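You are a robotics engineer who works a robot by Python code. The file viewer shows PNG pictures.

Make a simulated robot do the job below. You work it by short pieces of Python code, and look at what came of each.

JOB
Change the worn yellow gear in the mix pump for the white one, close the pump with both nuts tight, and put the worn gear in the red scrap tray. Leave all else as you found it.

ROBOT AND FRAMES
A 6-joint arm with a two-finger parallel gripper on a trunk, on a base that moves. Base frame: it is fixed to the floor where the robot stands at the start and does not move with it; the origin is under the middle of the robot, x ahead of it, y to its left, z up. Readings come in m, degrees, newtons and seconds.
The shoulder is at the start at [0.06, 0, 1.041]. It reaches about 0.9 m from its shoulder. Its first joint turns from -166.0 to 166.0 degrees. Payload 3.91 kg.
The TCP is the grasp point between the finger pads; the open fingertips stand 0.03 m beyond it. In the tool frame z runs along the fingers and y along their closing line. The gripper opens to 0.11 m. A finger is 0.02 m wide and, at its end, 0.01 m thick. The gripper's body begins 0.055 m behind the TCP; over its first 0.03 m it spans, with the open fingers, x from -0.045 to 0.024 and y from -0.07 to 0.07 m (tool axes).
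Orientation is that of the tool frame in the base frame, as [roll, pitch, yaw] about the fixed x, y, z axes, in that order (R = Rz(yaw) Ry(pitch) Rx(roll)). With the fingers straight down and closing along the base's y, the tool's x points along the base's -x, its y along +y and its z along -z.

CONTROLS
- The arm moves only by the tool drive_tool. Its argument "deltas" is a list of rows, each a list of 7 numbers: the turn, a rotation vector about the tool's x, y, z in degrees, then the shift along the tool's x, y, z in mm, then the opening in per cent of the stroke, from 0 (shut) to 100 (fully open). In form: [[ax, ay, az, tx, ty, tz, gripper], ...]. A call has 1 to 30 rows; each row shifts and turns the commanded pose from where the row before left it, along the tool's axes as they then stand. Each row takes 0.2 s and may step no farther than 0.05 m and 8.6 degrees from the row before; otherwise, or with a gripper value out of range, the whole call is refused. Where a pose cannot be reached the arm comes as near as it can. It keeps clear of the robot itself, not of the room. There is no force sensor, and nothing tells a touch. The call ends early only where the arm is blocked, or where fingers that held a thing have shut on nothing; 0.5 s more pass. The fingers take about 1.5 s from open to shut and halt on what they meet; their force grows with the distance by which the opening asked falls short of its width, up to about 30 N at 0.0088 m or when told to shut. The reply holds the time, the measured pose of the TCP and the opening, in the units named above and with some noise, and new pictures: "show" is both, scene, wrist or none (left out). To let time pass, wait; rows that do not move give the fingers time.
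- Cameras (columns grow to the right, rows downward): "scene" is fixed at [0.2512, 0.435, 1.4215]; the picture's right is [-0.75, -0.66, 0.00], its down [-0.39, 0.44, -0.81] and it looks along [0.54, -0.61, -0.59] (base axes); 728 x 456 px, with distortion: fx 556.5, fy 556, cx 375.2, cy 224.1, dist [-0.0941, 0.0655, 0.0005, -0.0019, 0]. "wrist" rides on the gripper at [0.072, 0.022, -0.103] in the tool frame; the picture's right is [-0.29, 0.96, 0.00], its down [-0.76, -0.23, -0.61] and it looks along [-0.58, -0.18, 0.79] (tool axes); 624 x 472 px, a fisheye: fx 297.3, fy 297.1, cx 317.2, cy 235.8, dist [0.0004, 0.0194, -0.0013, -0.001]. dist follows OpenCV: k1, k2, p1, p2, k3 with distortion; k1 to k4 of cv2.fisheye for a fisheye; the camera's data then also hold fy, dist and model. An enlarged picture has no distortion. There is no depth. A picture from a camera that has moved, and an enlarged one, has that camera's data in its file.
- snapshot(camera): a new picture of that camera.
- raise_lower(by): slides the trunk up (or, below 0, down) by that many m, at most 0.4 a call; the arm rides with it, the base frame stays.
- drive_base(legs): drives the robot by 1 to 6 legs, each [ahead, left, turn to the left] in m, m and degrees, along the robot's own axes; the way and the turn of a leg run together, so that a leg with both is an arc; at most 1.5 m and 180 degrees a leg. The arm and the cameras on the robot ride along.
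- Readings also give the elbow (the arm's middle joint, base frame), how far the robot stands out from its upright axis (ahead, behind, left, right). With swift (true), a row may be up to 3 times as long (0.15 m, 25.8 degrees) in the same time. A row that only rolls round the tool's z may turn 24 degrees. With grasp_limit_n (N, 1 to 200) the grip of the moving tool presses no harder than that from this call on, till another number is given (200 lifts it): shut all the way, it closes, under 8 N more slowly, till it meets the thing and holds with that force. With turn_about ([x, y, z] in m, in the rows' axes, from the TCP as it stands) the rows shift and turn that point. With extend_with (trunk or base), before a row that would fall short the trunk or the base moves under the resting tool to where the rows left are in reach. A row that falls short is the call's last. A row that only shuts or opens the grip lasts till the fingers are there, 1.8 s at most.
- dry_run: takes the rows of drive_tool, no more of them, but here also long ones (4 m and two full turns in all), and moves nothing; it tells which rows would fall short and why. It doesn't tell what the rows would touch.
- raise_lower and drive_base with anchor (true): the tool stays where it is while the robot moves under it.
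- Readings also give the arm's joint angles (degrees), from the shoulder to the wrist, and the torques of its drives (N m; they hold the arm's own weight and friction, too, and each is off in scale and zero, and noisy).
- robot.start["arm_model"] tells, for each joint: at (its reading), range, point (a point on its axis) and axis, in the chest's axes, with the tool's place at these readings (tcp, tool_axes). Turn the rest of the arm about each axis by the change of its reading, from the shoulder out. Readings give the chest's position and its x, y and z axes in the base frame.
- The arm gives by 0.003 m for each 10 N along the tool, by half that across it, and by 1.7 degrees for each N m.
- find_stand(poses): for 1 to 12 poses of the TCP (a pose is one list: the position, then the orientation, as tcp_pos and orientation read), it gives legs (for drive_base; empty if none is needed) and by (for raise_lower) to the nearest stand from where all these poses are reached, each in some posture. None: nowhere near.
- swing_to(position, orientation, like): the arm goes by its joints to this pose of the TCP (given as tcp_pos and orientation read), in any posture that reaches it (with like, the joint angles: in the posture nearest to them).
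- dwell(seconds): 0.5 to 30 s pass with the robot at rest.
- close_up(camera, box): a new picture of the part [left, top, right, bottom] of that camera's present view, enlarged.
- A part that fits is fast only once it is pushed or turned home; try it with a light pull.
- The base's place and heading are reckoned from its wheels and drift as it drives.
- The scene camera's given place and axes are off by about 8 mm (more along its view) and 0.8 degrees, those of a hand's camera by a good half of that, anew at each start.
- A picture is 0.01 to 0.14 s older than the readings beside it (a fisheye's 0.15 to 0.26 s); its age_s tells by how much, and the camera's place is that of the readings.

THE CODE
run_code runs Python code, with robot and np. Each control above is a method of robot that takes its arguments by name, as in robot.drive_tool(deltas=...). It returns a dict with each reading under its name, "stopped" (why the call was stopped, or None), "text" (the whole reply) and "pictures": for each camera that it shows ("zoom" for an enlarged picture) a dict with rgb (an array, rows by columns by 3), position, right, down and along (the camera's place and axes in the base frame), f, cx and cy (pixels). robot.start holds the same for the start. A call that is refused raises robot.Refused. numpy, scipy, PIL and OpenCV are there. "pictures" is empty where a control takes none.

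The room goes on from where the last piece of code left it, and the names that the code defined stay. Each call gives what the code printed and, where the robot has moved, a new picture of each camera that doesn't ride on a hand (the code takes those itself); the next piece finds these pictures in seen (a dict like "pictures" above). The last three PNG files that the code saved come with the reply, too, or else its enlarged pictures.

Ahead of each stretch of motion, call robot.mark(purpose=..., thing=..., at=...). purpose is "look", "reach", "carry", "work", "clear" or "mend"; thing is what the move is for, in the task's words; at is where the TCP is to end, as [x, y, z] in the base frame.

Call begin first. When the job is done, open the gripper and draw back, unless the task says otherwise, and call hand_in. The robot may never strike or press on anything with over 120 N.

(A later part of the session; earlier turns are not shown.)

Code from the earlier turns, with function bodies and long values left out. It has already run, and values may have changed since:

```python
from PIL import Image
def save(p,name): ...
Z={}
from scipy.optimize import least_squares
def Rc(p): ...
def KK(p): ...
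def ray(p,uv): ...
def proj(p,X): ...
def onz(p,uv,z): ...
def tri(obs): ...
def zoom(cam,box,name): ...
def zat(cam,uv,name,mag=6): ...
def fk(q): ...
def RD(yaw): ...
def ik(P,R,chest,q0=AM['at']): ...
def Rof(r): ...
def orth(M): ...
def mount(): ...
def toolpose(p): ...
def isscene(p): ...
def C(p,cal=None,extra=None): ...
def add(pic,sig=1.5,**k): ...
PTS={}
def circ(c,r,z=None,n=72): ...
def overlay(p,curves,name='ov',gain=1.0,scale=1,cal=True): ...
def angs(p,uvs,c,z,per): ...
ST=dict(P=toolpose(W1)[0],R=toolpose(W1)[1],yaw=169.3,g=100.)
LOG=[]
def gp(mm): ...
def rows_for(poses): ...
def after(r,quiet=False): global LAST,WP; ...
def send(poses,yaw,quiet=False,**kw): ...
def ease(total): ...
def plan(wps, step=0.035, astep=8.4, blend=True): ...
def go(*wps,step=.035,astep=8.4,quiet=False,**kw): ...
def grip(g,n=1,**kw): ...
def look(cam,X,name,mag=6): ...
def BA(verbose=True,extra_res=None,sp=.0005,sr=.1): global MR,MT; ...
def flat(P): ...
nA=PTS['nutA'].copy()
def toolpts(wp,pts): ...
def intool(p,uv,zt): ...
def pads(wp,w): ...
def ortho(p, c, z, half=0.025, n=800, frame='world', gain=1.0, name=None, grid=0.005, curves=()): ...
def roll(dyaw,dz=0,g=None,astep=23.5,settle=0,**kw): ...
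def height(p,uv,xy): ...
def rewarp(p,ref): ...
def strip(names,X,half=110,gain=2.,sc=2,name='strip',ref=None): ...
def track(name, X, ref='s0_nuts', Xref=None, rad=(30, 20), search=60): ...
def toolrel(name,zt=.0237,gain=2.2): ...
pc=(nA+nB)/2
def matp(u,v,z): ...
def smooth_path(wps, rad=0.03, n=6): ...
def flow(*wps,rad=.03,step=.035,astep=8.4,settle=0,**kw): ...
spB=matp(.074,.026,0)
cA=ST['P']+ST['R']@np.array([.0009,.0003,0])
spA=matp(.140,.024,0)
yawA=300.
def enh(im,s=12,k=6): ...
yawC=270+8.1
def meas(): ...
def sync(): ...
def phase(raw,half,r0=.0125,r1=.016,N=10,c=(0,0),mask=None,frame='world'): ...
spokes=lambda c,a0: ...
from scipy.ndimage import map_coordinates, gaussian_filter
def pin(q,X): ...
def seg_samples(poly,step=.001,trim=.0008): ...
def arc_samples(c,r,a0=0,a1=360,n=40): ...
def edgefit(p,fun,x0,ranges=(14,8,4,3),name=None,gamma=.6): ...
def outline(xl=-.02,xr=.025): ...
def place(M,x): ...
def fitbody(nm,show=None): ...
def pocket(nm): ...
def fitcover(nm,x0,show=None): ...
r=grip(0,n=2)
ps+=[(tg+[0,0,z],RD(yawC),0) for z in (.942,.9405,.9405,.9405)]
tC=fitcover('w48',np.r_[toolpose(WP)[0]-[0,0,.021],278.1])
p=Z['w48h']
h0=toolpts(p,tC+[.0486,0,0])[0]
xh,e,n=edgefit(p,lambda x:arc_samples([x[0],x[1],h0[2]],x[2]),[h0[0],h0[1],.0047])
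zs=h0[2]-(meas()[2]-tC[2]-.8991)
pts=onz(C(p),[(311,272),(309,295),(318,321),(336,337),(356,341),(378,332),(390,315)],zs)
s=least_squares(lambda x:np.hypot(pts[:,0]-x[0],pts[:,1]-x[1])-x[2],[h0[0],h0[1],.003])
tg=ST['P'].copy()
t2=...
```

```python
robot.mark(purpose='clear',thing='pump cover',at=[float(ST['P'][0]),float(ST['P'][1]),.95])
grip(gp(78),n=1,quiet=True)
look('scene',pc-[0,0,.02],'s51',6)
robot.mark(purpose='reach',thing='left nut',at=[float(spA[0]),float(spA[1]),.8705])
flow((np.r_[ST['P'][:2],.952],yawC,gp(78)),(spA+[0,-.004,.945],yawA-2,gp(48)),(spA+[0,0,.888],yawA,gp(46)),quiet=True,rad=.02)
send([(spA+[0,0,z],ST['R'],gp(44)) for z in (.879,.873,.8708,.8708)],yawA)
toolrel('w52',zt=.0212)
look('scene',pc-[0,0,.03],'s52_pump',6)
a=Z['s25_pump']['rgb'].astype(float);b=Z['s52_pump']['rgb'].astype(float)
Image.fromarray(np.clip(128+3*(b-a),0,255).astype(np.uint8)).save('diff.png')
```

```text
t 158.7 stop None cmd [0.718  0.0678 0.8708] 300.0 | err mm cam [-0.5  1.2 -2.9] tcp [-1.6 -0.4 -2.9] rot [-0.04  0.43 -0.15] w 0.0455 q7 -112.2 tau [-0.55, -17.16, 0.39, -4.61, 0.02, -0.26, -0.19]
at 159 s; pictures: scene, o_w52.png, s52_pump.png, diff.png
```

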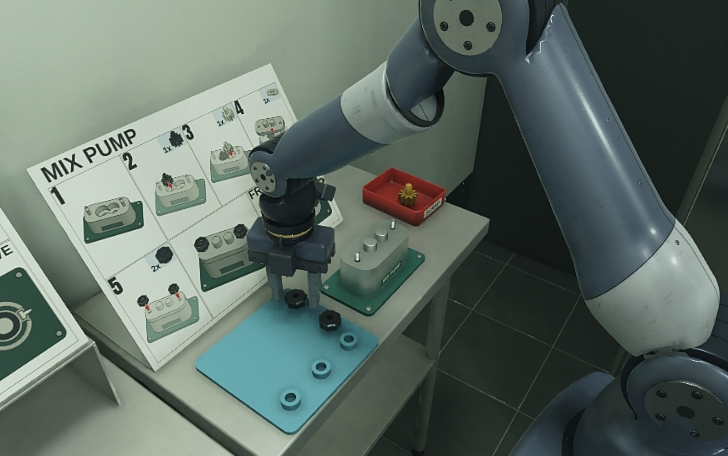

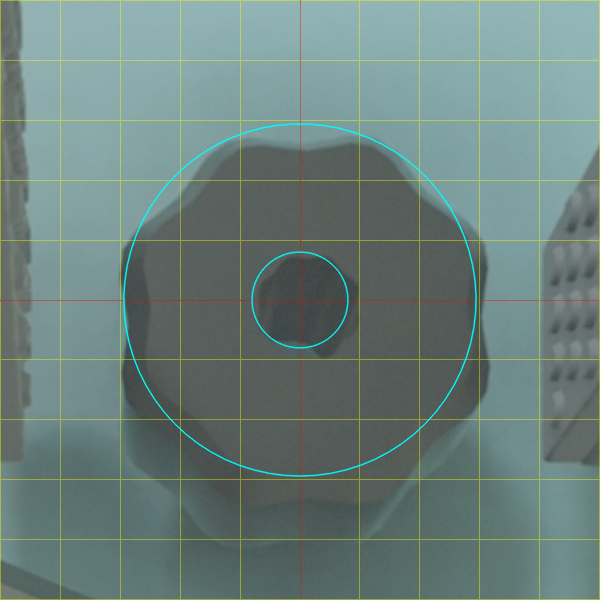

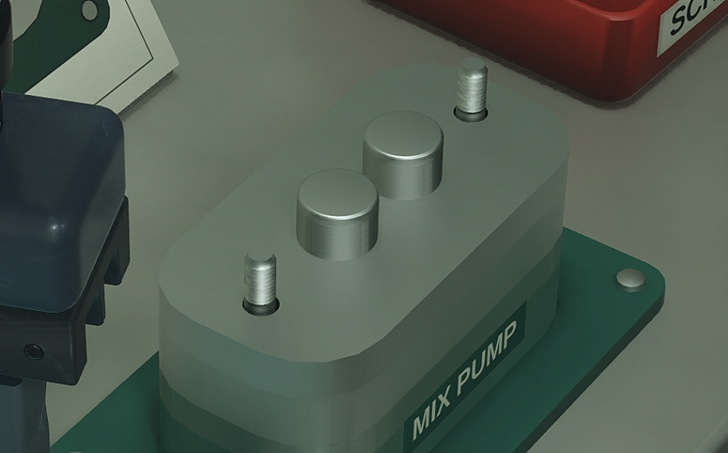

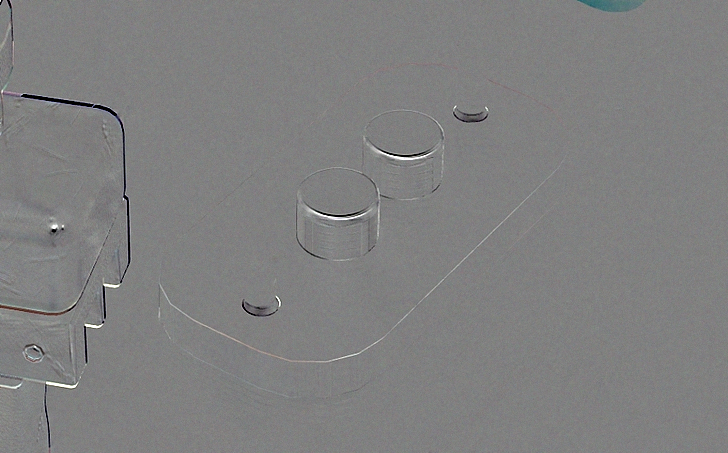

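```python
Pc=ST['P']+ST['R']@np.array([.0009,-.0005,-.0010])
r=send([(Pc,ST['R'],gp(40)),(Pc,ST['R'],0),(Pc,ST['R'],0)],yawA); assert abs(r['grip_width']-.0292)<.001
ztA=meas()[2]-.8478; print(ztA); toolrel('w53',zt=ztA)
robot.mark(purpose='carry',thing='left nut',at=[float(cA[0]),float(cA[1]),.932])
tg=np.array([.6802,-.0240,0])
ps=plan(smooth_path([(np.r_[ST['P'][:2],.965],yawA+12,0),(tg+[0,0,.965],334.5,0),(tg+[0,0,.951],334.5,0)],rad=.03),step=.028)
ps+=[(tg+[0,0,z],RD(334.5),0) for z in (.948,.947,.947,.947)]
send(ps,334.5)
toolrel('w54',zt=ztA); look('scene',nA,'s54',8);
```

```text
t 159.6 stop None cmd [0.7189 0.0673 0.8718] 300.0 | err mm cam [-1.7  1.1 -2.2] tcp [-0.8  0.8 -1.7] rot [-0.12  0.04 -0.12] w 0.0291 q7 -112.0 tau [-0.67, -17.64, 0.44, -4.88, -0.03, -0.23, -0.14]
0.022029372718002205
t 162.1 stop None cmd [ 0.6802 -0.024   0.947 ] 334.5 | err mm cam [-0.7  1.4 -1.7] tcp [ 0.   0.5 -1.1] rot [-0.11  0.05 -0.22] w 0.0291 q7 -157.3 tau [0.02, -14.75, 0.78, -5.44, 0.03, -0.17, -0.08]
at 162 s; pictures: scene, w54.png, o_w54.png, s54.png
```

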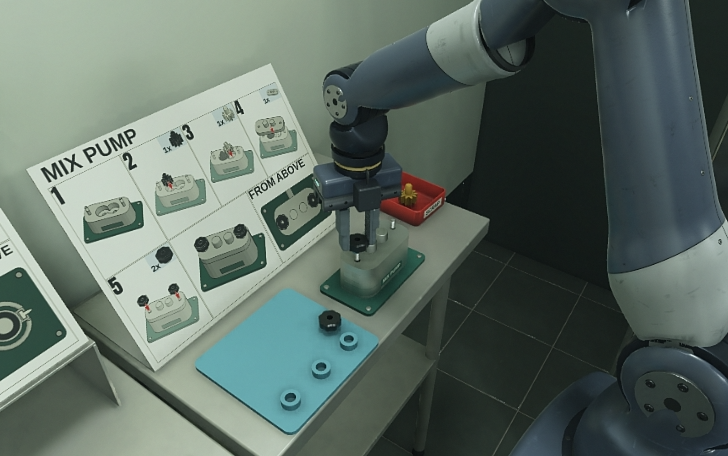

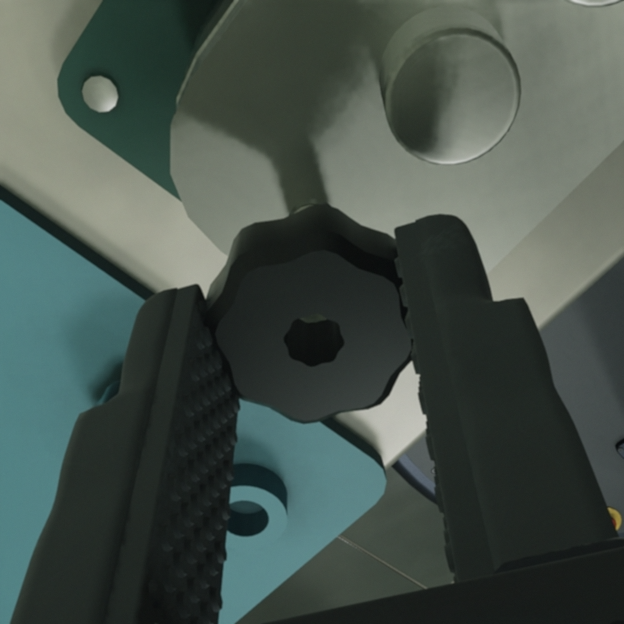

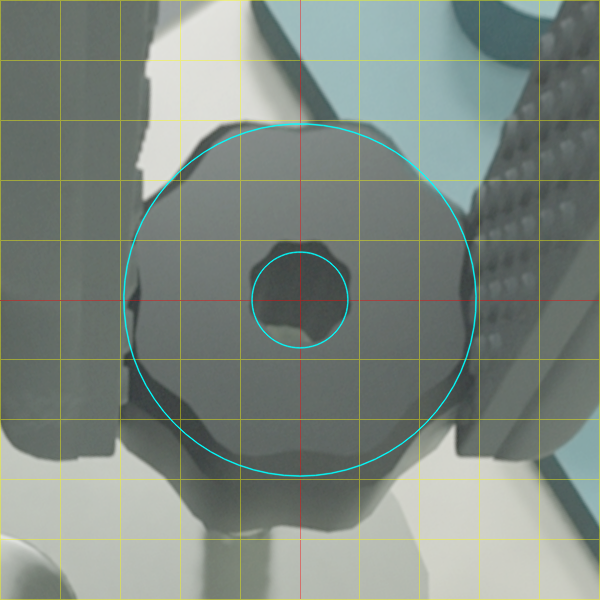

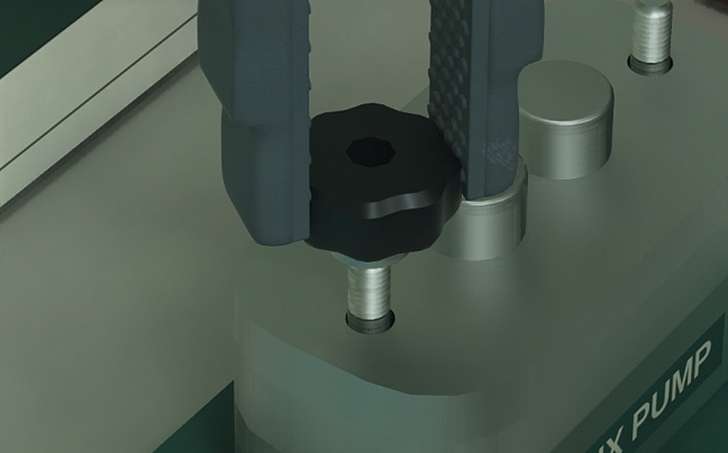

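```python
def nutoff(nm,obs,hole,zt,stud):
    p=Z[nm]
    s=least_squares(lambda e:np.r_[np.concatenate([proj(C(p,extra=np.r_[e,0,0,0]),PTS[k])-uv for k,uv in obs.items()]),e/.002],np.zeros(3))
    X=toolpts(p,intool(p,hole,zt))[0]+s.x
    print(nm,'shift',(s.x*1000).round(1),'res',s.fun[:-3].round(1),'nut-stud mm',((X-stud)*1000).round(2)); return X-stud
o0=nutoff('w21',dict(LB=(86,135),bossA=(453,124)),(312.5,340),.0213,nA)
o1=nutoff('w54',dict(LB=(100,93.5),bossA=(453,96)),(313.5,340),.0213,nA)
print(height(Z['s54'],(371,152),nA),height(Z['s0_nuts'],(227,301),nA))
```

```text
w21 shift [ 0.6 -2.6  6.1] res [ -0.2 -16.7   0.2  11.3] nut-stud mm [ 1.14 -1.86 10.08]
w54 shift [ 0.6 -1.2  1.6] res [-0.3  0.3  0.2 -0.2] nut-stud mm [ 0.18  0.53 20.72]
(np.float64(0.92277), array([0.3, 0. ])) (np.float64(0.90479), array([0.1, 0. ]))
at 162 s; pictures: none, as the robot has not moved
```

```python
tg=ST['P']+np.array([.0003,-.0006,0])
send([(tg+[0,0,dz],ST['R'],0) for dz in (-.0015,-.004,-.007,-.009)],334.5)
def hA(nm):
    look('scene',nA,nm,8); return track(nm,nA,ref='sA1',Xref=nA+[0,0,.00215],search=80)+.00215
h=hA('s55'); print(h)
if h<.0115:
    send([(tg+[0,0,dz],ST['R'],0) for dz in (-.012,-.0145,-.0158,-.0158)],334.5)
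    h=hA('s56'); print(h)
toolrel('w56',zt=ztA)
```

```text
t 163.4 stop None cmd [ 0.6805 -0.0246  0.938 ] 334.5 | err mm cam [-1.   2.  -3.3] tcp [ 0.2  1.2 -1.4] rot [-0.19  0.09 -0.3 ] w 0.0291 q7 -157.2 tau [-1.2, -14.77, 0.85, -4.31, 0.26, 0.09, -0.24]
s55 rise mm 7.43 side px [0.6 0. ] score 0.99
0.00957738174985713
t 164.2 stop None cmd [ 0.6805 -0.0246  0.9312] 334.5 | err mm cam [ 0.1  1.  -0.6] tcp [-0.3  1.4  0.1] rot [-0.12  0.13 -0.28] w 0.0291 q7 -157.4 tau [-0.23, -13.14, 0.85, -4.35, -0.06, 0.13, -0.12]
s56 rise mm 2.8 side px [-0. -0.] score 1.0
0.0049473817498571085
at 164 s; pictures: scene, s56.png, w56.png, o_w56.png
```

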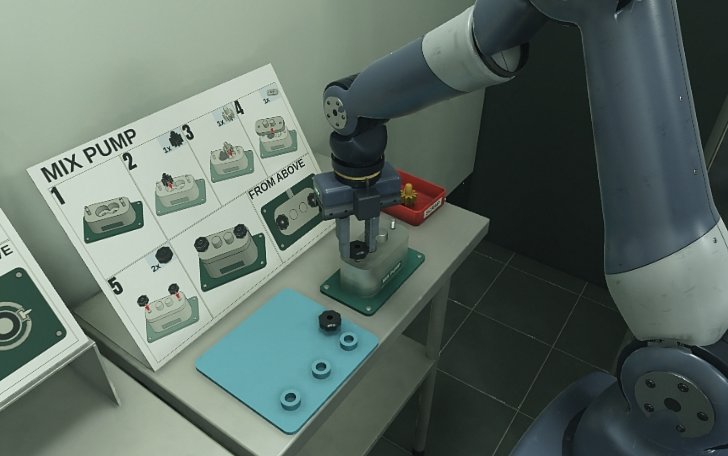

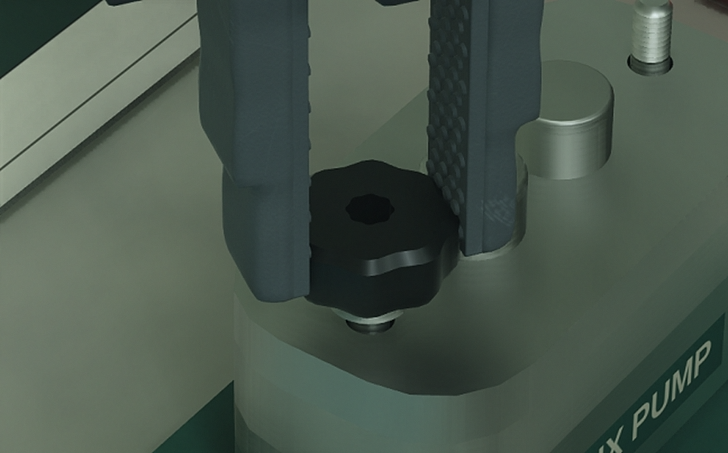

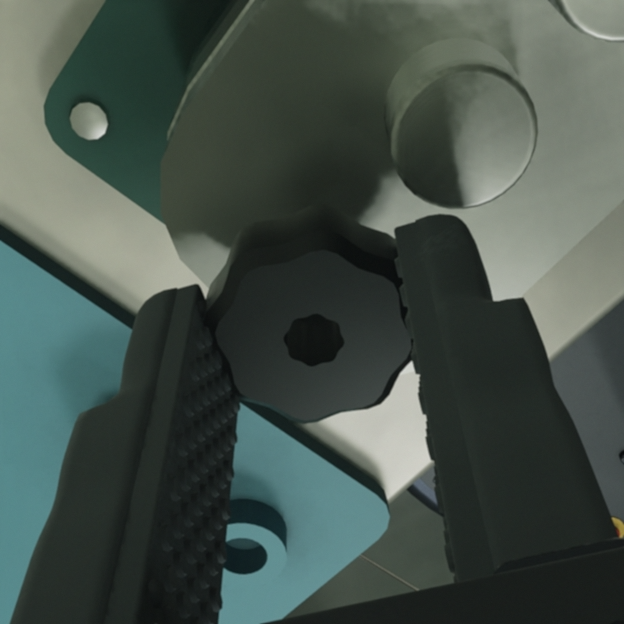

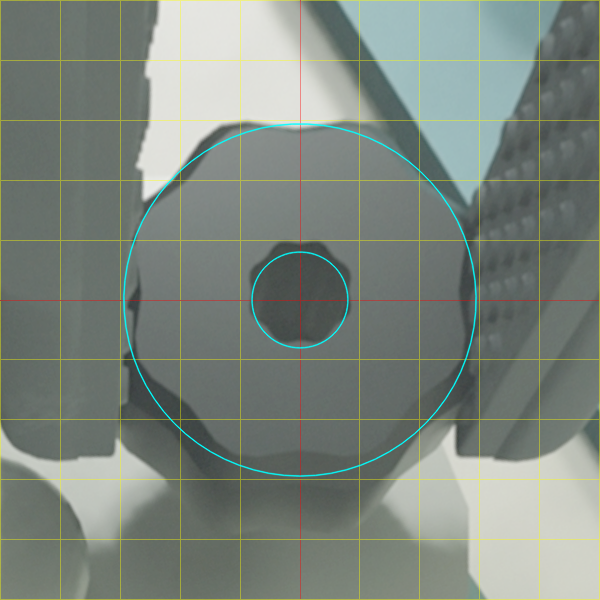

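```python
robot.mark(purpose='work',thing='left nut',at=[float(cA[0]),float(cA[1]),.9295])
r=roll(-315,dz=-.0013)
look('scene',nA,'s57',8)
grip(gp(42),quiet=True)
r=roll(315,dz=.9312-ST['P'][2])
h=hA('s58'); print(h)
strip(['s56','s57','s58'],nA-[0,0,.003])
```

```text
t 167.6 stop None cmd [ 0.6805 -0.0246  0.9299] 19.5 | err mm cam [-0.9  1.9  0.4] tcp [-0.3  1.5  0.4] rot [-0.16 -0.14  0.29] w 0.0291 q7 157.2 tau [-0.88, -11.87, 0.64, -3.13, 0.25, 0.31, -0.15]
t 171.5 stop None cmd [ 0.6805 -0.0246  0.9312] 334.5 | err mm cam [ 0.6  2.4 -3.4] tcp [ 1.1  2.8 -1.8] rot [-0.14  0.22  0.19] w 0.0421 q7 -157.6 tau [-0.65, -14.99, 0.53, -5.5, -0.01, -0.15, -0.18]
s58 rise mm 1.74 side px [-0. -0.] score 0.99
0.0038873817498571587
px per mm of height [-0.1112  8.4086]
at 171 s; pictures: scene, s57.png, s58.png, strip.png
```

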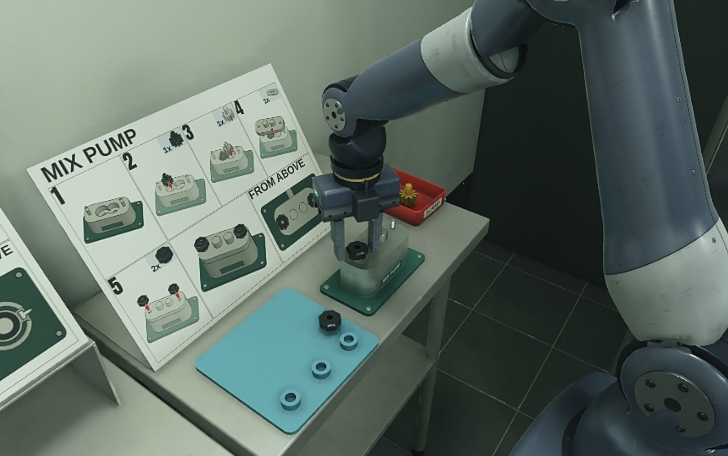

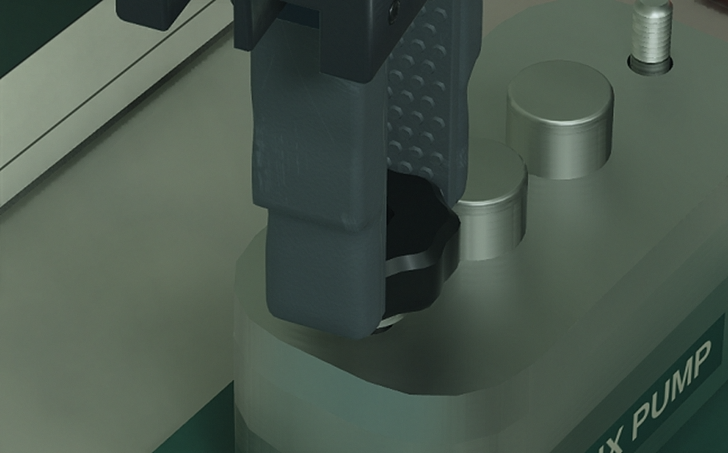

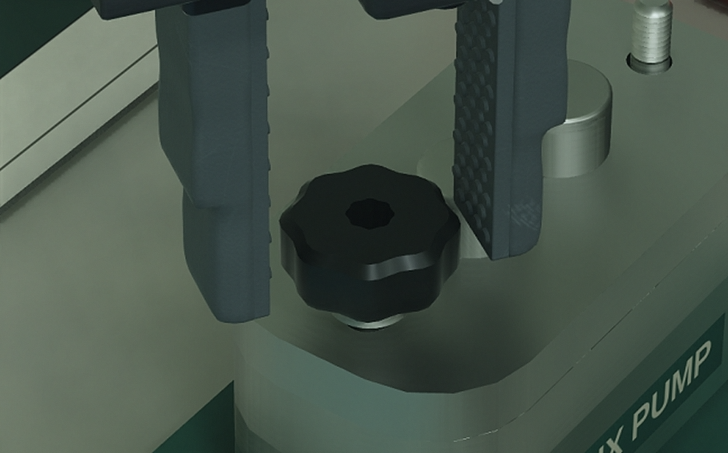

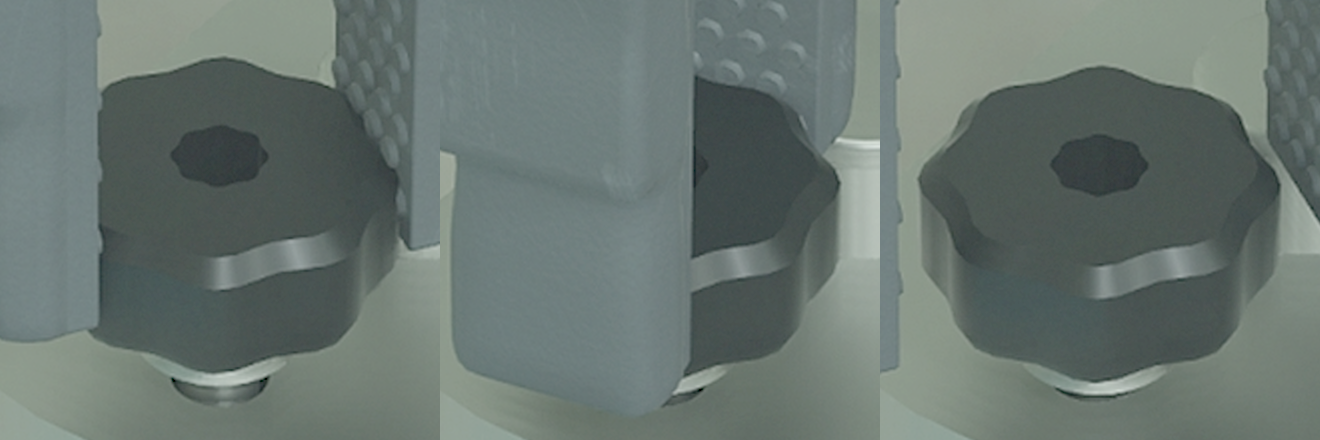

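```python
prev=h
for k in range(3):
    if k==0:
        Pc=ST['P']+[0,-.0005,.0013]; r=send([(Pc,ST['R'],gp(38)),(Pc,ST['R'],0)],ST['yaw'])
    else: r=grip(0)
    assert abs(r['grip_width']-.0292)<.001
    r=roll(-315,dz=-.0011)
    assert not r['stopped'] and abs(r['grip_width']-.0292)<.001
    grip(gp(42),quiet=True)
    r=roll(315 if k<2 else 270,dz=(.9325 if k<2 else .9315)-ST['P'][2],settle=0 if k<2 else 1)
    h=hA(f's59_{k}'); print(h)
    if abs(prev-h-.00109)>.0002: break
    prev=h
toolrel('w60',zt=meas()[2]-.9048-h)
```

```text
t 172.1 stop None cmd [ 0.6805 -0.0251  0.9325] 334.5 | err mm cam [ 0.4  1.9 -2.7] tcp [-0.2  0.8 -1.6] rot [-0.26  0.29  0.17] w 0.0294 q7 -157.8 tau [-0.1, -15.39, 0.41, -5.06, 0.01, -0.25, -0.21]
t 175.5 stop None cmd [ 0.6805 -0.0251  0.9314] 19.5 | err mm cam [ 0.7  2.  -3.1] tcp [ 0.   2.2 -1.1] rot [-0.15 -0.13  0.01] w 0.0293 q7 157.4 tau [0.11, -15.11, 0.7, -5.21, -0.2, -0.19, -0.13]
t 179.6 stop None cmd [ 0.6805 -0.0251  0.9325] 334.5 | err mm cam [ 0.1  2.4 -1. ] tcp [ 0.6  1.6 -1.4] rot [-0.12  0.36  0.28] w 0.0419 q7 -157.9 tau [-0.17, -15.38, 0.63, -4.94, 0.04, -0.26, -0.12]
s59_0 rise mm 0.67 side px [-0. -0.] score 0.99
0.0028173817498571433
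t 180.3 stop None cmd [ 0.6805 -0.0251  0.9325] 334.5 | err mm cam [ 0.2  0.8 -3.1] tcp [ 0.8  1.6 -1.9] rot [-0.14  0.32  0.3 ] w 0.0291 q7 -157.9 tau [-0.48, -16.06, 0.5, -5.85, 0.01, -0.49, -0.21]
t 183.7 stop None cmd [ 0.6805 -0.0251  0.9314] 19.5 | err mm cam [ 0.3  2.8 -4. ] tcp [ 1.2  1.6 -1.3] rot [-0.04 -0.02 -0.15] w 0.0291 q7 157.5 tau [0.43, -15.77, 0.8, -4.92, -0.36, 0.08, -0.13]
t 187.7 stop None cmd [ 0.6805 -0.0251  0.9325] 334.5 | err mm cam [-0.7  2.  -0.9] tcp [ 0.3  1.1 -1.7] rot [-0.27  0.27  0.09] w 0.0423 q7 -157.6 tau [0.13, -14.57, 0.47, -5.13, 0.02, -0.12, -0.07]
s59_1 rise mm -0.42 side px [-0.1 -0. ] score 1.0
0.0017273817498571079
t 188.2 stop None cmd [ 0.6805 -0.0251  0.9325] 334.5 | err mm cam [-1.7  2.1 -1.9] tcp [ 0.3  1.2 -1.3] rot [-0.16  0.01  0.23] w 0.029 q7 -157.8 tau [1.34, -14.22, 0.73, -4.38, -0.34, 0.1, -0.25]
t 191.6 stop None cmd [ 0.6805 -0.0251  0.9314] 19.5 | err mm cam [-0.4  1.3 -2.8] tcp [-0.1  0.8 -1.9] rot [-0.05 -0.1  -0.16] w 0.0289 q7 157.3 tau [0.99, -13.77, 0.9, -4.72, -0.37, -0.68, -0.11]
t 195.1 stop None cmd [ 0.6805 -0.0251  0.9315] 289.5 | err mm cam [-0.5  1.1 -2. ] tcp [ 0.9  2.  -2.1] rot [-0.22  0.06  0.23] w 0.0422 q7 -112.7 tau [-0.45, -14.5, 0.74, -5.1, 0.05, -0.17, -0.1]
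s59_2 rise mm -1.44 side px [0.1 0. ] score 0.98
0.000707381749857198
at 195 s; pictures: scene, s59_2.png, w60.png, o_w60.png
```

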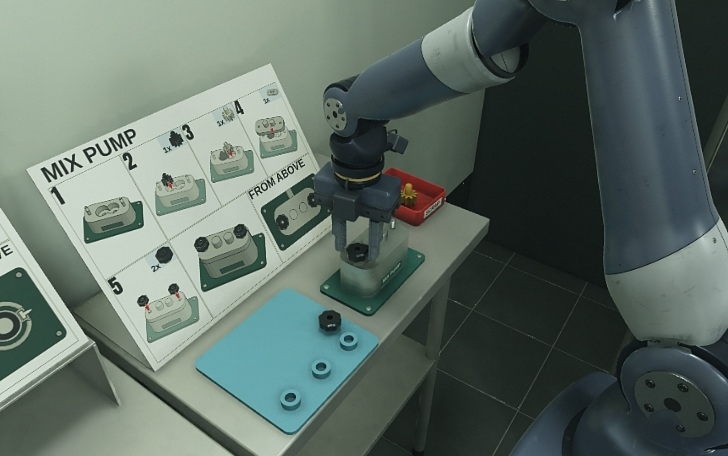

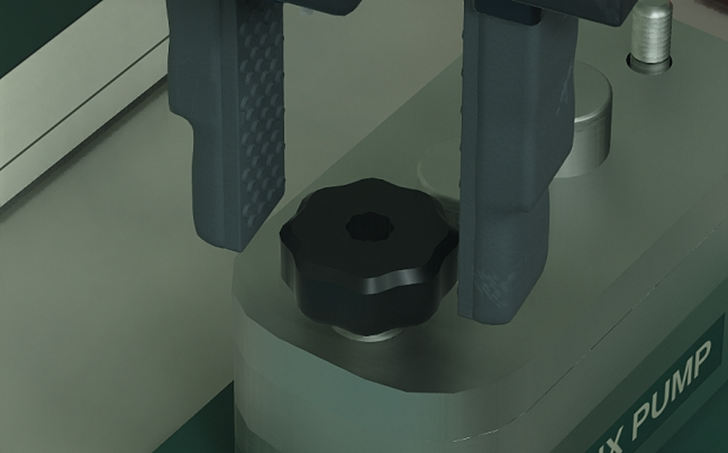

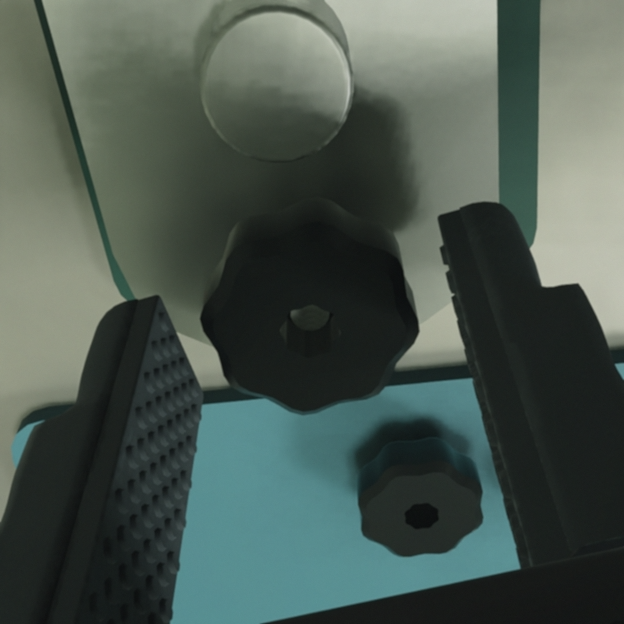

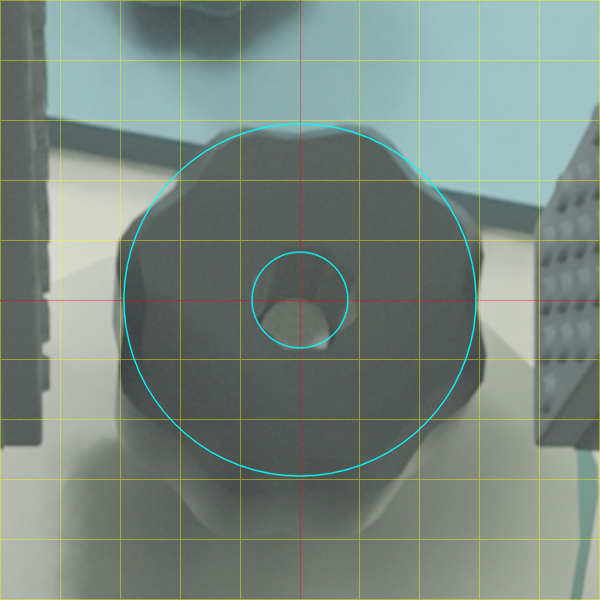

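```python
r=grip(0); assert abs(r['grip_width']-.0292)<.001
r=roll(-145,dz=-.0005)
def brief(r):
    print('yaw',round(ST['yaw'],1),'meas',r['orientation'][2]%360,'q7',r['joint angles'][6],'tau7',r['joint torques'][6],'w',r['grip_width'],r['stopped'])
tot=145
while r['joint torques'][6]<.08 and r['grip_width']<.0297 and tot<225:
    r=roll(-10,quiet=True); tot+=10; brief(r)
print(tot)
toolrel('w61',zt=.0237); look('scene',nA,'s61',8);
```

```text
t 195.9 stop None cmd [ 0.6805 -0.0251  0.9315] 289.5 | err mm cam [-0.8  1.8 -2.1] tcp [ 0.   1.4 -3.5] rot [-0.19  0.06  0.15] w 0.0293 q7 -112.7 tau [-1.18, -15.09, 0.49, -4.36, 0.07, 0.34, -0.16]
t 197.9 stop None cmd [ 0.6805 -0.0251  0.931 ] 144.5 | err mm cam [-0.9  2.7 -3.3] tcp [-0.2  1.4 -3.5] rot [0.12 0.01 0.02] w 0.0293 q7 32.1 tau [-0.26, -14.09, 0.53, -4.38, -0.1, -0.12, -0.15]
yaw 134.5 meas 134.6 q7 41.8 tau7 -0.06 w 0.0293 None
yaw 124.5 meas 124.7 q7 51.8 tau7 -0.16 w 0.0293 None
yaw 114.5 meas 114.7 q7 61.9 tau7 -0.13 w 0.0293 None
yaw 104.5 meas 104.6 q7 72.0 tau7 -0.01 w 0.0293 None
yaw 94.5 meas 95.1 q7 81.4 tau7 0.19 w 0.0293 None
195
at 201 s; pictures: scene, w61.png, o_w61.png, s61.png
```

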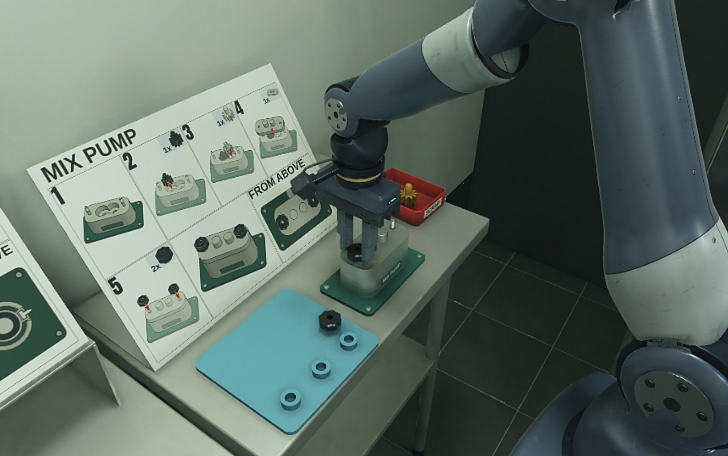

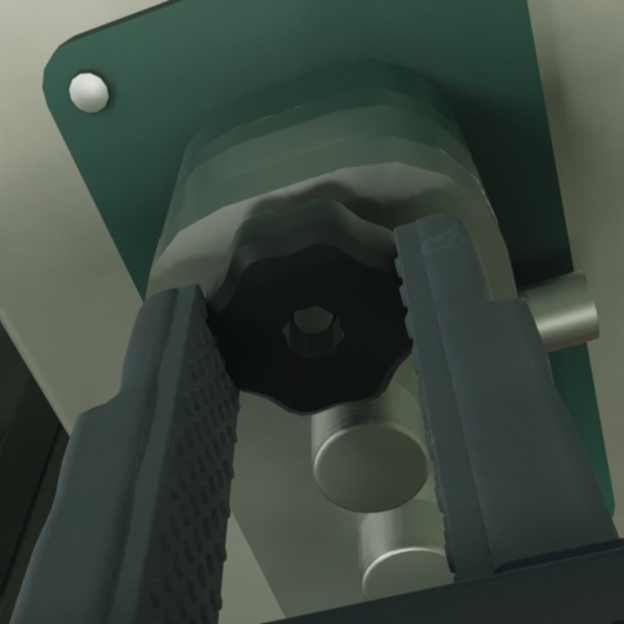

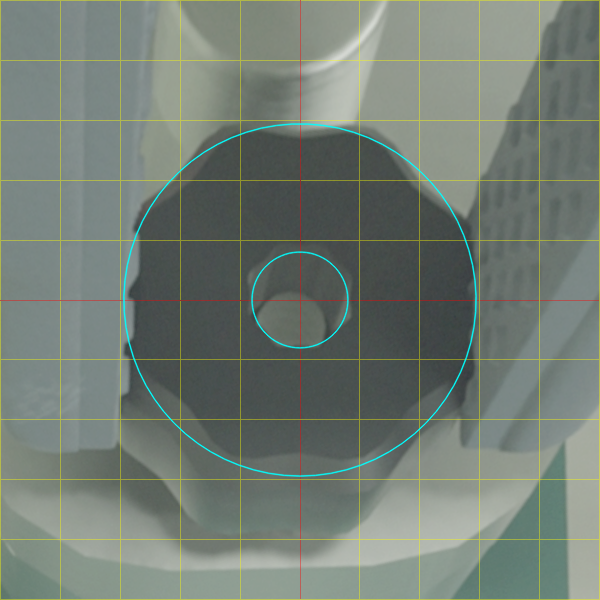

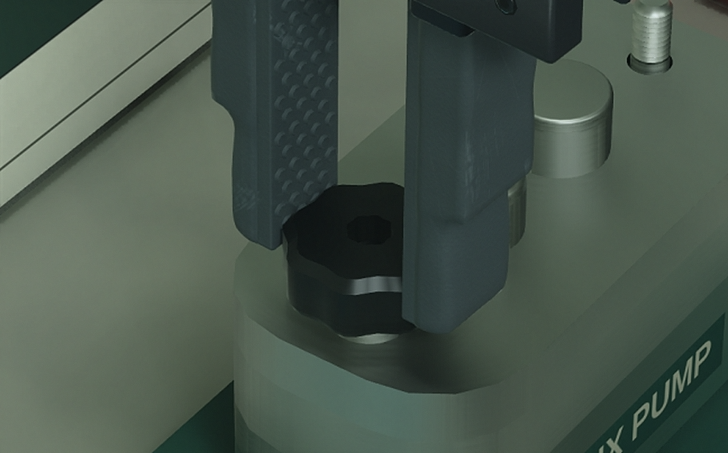

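```python
for k in range(5):
    r=roll(-5,quiet=True); tot+=5; brief(r)
    if r['joint torques'][6]>.65 or r['grip_width']>.0298 or r['stopped']: break
print(tot)
toolrel('w62',zt=.0237); look('scene',nA,'s62',8);
strip(['s0_nuts','s61','s62'],nA-[0,0,.005])
```

```text
yaw 89.5 meas 90.0 q7 86.5 tau7 0.2 w 0.0293 None
yaw 84.5 meas 85.5 q7 90.9 tau7 0.4 w 0.0293 None
yaw 79.5 meas 80.4 q7 96.1 tau7 0.57 w 0.0293 None
yaw 74.5 meas 75.7 q7 100.8 tau7 0.71 w 0.0294 None
215
px per mm of height [-0.1108  8.3838]
at 203 s; pictures: scene, o_w62.png, s62.png, strip.png
```

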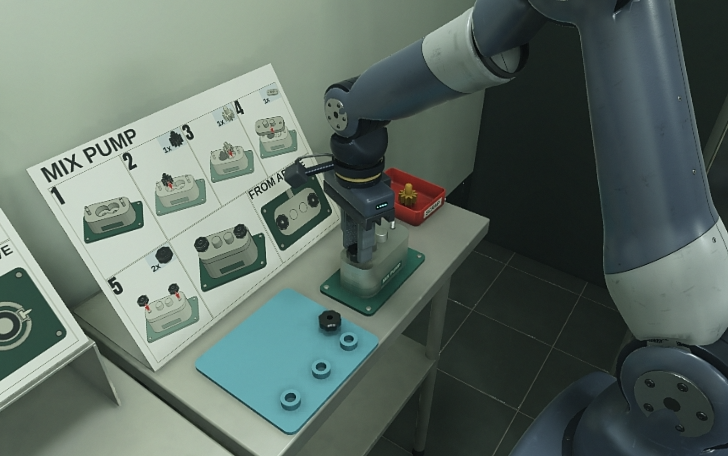

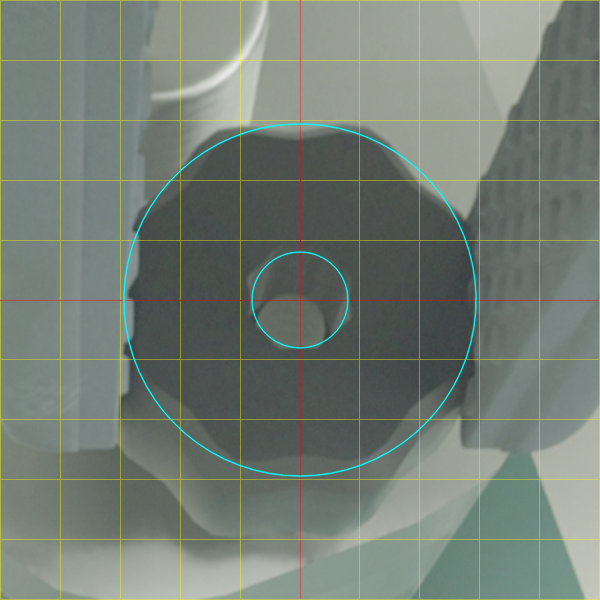

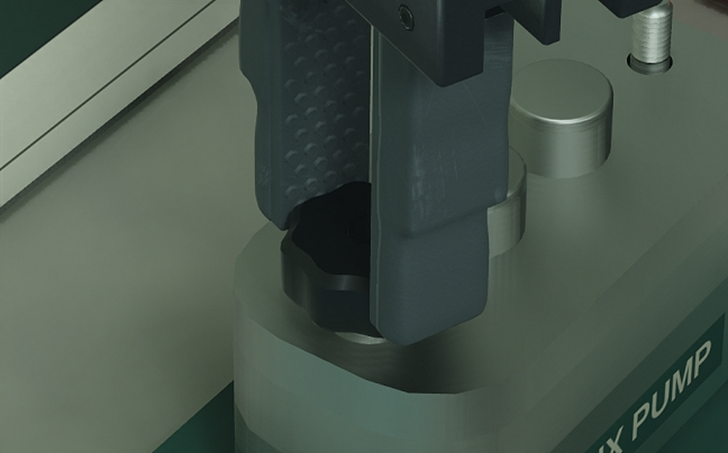

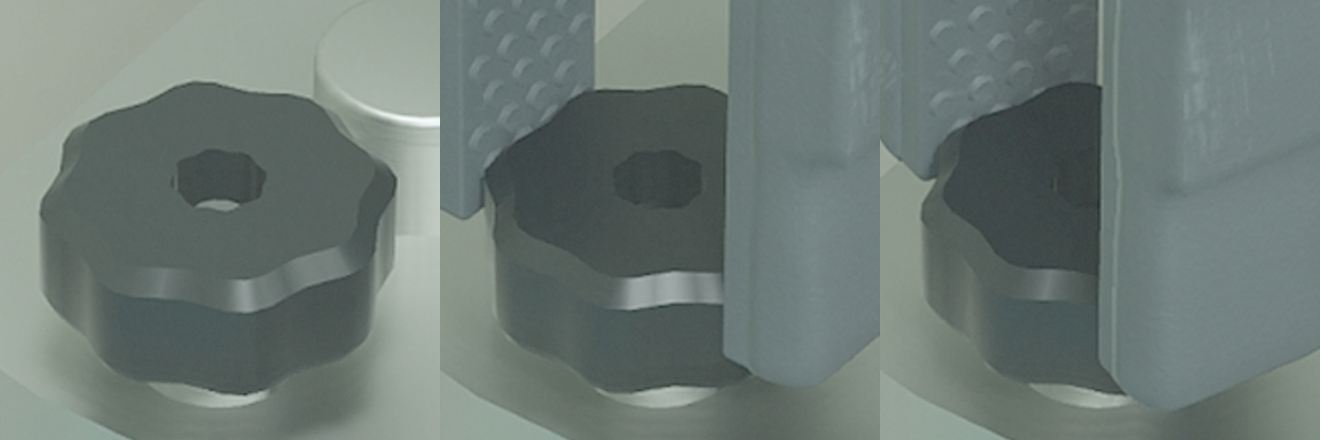

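```python
zat('scene',(375,240),'s62n',8)
print([(Z[n]['cx'],Z[n]['cy'],Z[n]['f']) for n in ('s0_nuts','s62n')])
def edge_y(nm,xs,y0,y1):
    g=gaussian_filter(Z[nm]['rgb'][...,1].astype(float),(.7,1.0)); out=[]
    for x in xs:
        d=np.abs(np.gradient(g[y0:y1,x])); j=d.argmax(); w=d[max(j-3,0):j+4]**2; out.append(y0+(w*np.arange(max(j-3,0),max(j-3,0)+len(w))).sum()/w.sum())
    return np.array(out)
for lab,xs,y0,y1 in (('back edge',range(208,226),246,262),('front low edge',range(178,192),396,410),('collar foot',range(215,226),410,422)):
    a=edge_y('s0_nuts',xs,y0,y1);b=edge_y('s62n',xs,y0,y1); print(lab,a.mean().round(2),b.mean().round(2),'lower by mm',((b-a).mean()/4.2).round(3))
```

```text
[(369.3, 104.3, 4417.5), (369.3, 104.3, 4417.5)]
back edge 252.91 253.01 lower by mm 0.023
front low edge 401.46 401.65 lower by mm 0.045
collar foot 415.15 415.17 lower by mm 0.004
at 203 s; pictures: s62n.png
```

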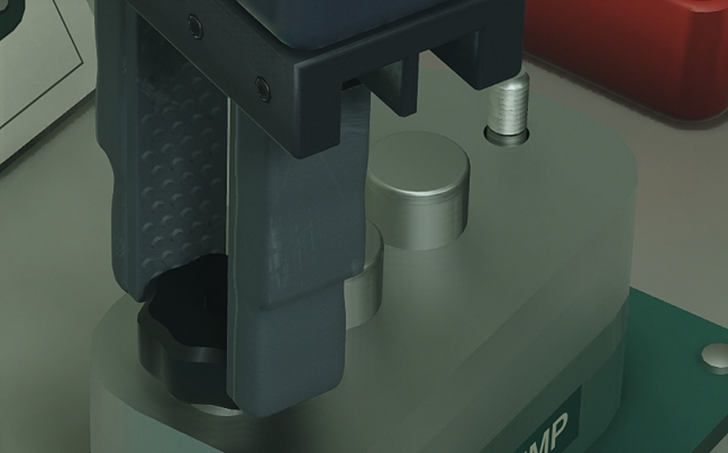

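```python
r=roll(-5,quiet=True); brief(r)
toolrel('w63',zt=.0237)
robot.mark(purpose='clear',thing='left nut',at=[float(cA[0]),float(cA[1]),.96])
grip(gp(46),quiet=True)
look('scene',nA,'s63',8)
yawB2=187.
robot.mark(purpose='reach',thing='right nut',at=[float(spB[0]),float(spB[1]),.872])
tg=spB+np.array([-.0008,-.0003,0])
flow((np.r_[ST['P'][:2],.962],ST['yaw']+16,gp(46)),(tg+[0,0,.955],yawB2-28,gp(46)),(tg+[0,0,.888],yawB2,gp(46)),quiet=True,rad=.02)
send([(tg+[0,0,z],ST['R'],gp(44)) for z in (.881,.877,.877,.877)],yawB2)
zt=meas()[2]-.8478; print(zt); toolrel('w64',zt=zt)
```

```text
yaw 69.5 meas 70.4 q7 106.0 tau7 0.21 w 0.029 None
t 209.5 stop None cmd [0.6514 0.0626 0.877 ] 187.0 | err mm cam [-0.7  2.6 -4.8] tcp [-0.6  1.6 -3.5] rot [-0.27  0.3  -0.1 ] w 0.0433 q7 2.1 tau [-0.28, -14.77, 0.23, -4.49, 0.11, -0.26, -0.22]
0.02504019916037248
at 210 s; pictures: scene, s63.png, w64.png, o_w64.png
```

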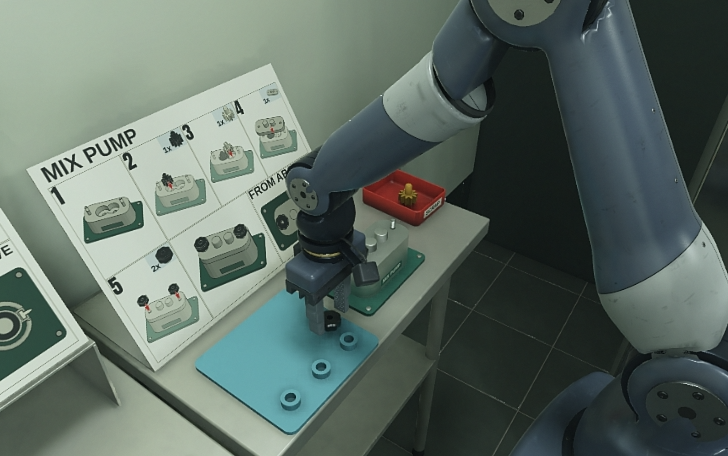

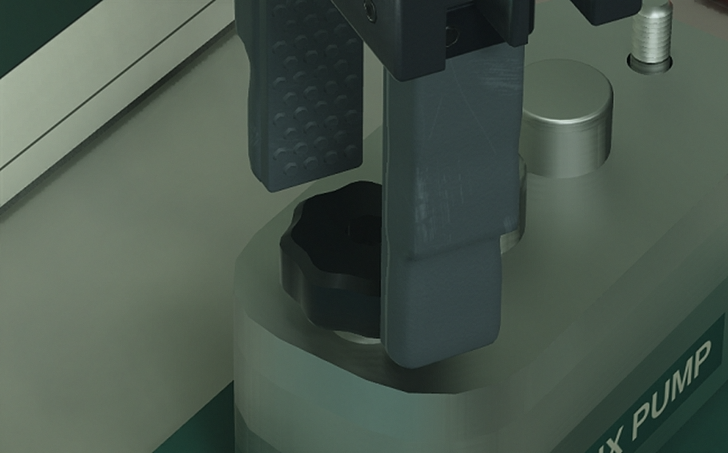

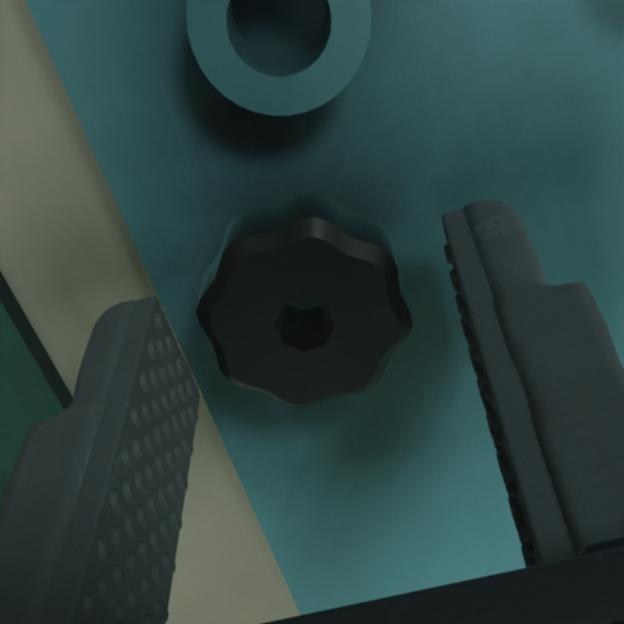

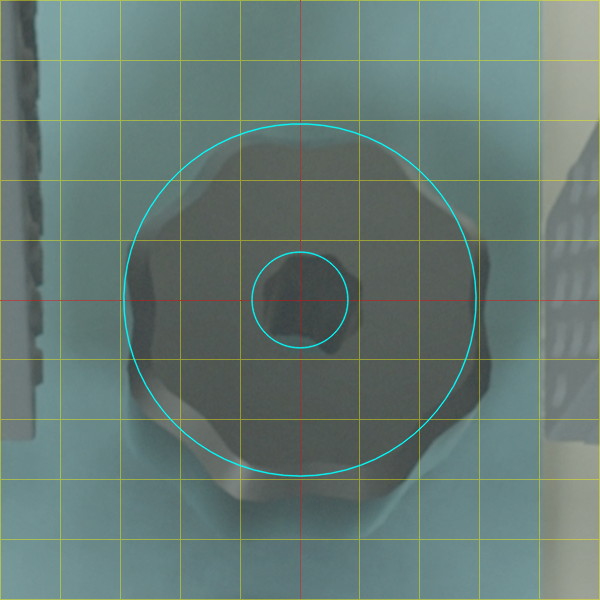

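```python
strip(['s0_nuts','s62','s63'],nA-[0,0,.005],half=100,sc=3,gain=2.3)
a=ortho(Z['w62'],(0,0),.0237,frame='tool',n=600);b=ortho(Z['w63'],(0,0),.0237,frame='tool',n=600)
Image.fromarray((255*(np.hstack([a,b])/255.)**(1/2.3)).astype(np.uint8)).save('cmp.png')
print(proj(C(WP),nA)); 
for l in LOG[-12:]: print(l['t'],l['yaw'],l['tcp'],l['ori'],l['w'],l['tau'])
look('wrist',nA,'w64A',4);
```

```text
px per mm of height [-0.1662 12.5758]
[149.6956 340.8453]
198.9 124.5 [0.6811, -0.0233, 0.9288] [179.8, -0.3, 124.7] 0.0293 [0.69, -14.42, 0.6, -5.05, -0.37, -0.35, -0.16]
199.4 114.5 [0.6811, -0.0232, 0.9288] [179.8, -0.1, 114.7] 0.0293 [0.53, -14.44, 0.34, -4.31, -0.13, -0.09, -0.13]
200.0 104.5 [0.6811, -0.0232, 0.9288] [-180.0, -0.2, 104.6] 0.0293 [0.23, -14.9, 0.39, -5.24, -0.06, -0.06, -0.01]
200.5 94.5 [0.6811, -0.0232, 0.9288] [-179.9, -0.2, 95.1] 0.0293 [0.33, -15.47, 0.93, -5.34, 0.02, -0.13, 0.19]
201.1 89.5 [0.6812, -0.0233, 0.9288] [180.0, -0.2, 90.0] 0.0293 [0.41, -16.07, 0.65, -5.06, 0.2, -0.47, 0.2]
201.7 84.5 [0.6811, -0.0234, 0.9288] [-179.9, -0.3, 85.5] 0.0293 [-0.32, -17.17, 0.7, -5.74, 0.16, -0.13, 0.4]
202.3 79.5 [0.6811, -0.0234, 0.9288] [-180.0, -0.2, 80.4] 0.0293 [-0.03, -15.72, 0.53, -5.25, 0.17, -0.17, 0.57]
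202.8 74.5 [0.6811, -0.0233, 0.9288] [-180.0, -0.2, 75.7] 0.0294 [-0.17, -15.73, 0.49, -4.5, 0.49, 0.19, 0.71]
203.8 69.5 [0.6812, -0.0233, 0.9288] [-179.8, -0.1, 70.4] 0.029 [0.14, -18.09, 0.64, -7.3, 0.34, 0.24, 0.21]
205.2 69.5 [0.6805, -0.0246, 0.9293] [-179.7, -0.1, 69.5] 0.0463 [-0.03, -14.91, 0.37, -5.21, 0.04, -0.31, -0.19]
208.6 187.0 [0.652, 0.0643, 0.8844] [-179.7, -0.2, -173.2] 0.0463 [-1.01, -15.52, 0.58, -3.69, 0.02, -0.24, -0.11]
209.5 187.0 [0.6508, 0.0642, 0.8735] [-179.7, -0.2, -173.2] 0.0433 [-0.28, -14.77, 0.23, -4.49, 0.11, -0.26, -0.22]
at 210 s; pictures: strip.png, cmp.png, w64A.png
```

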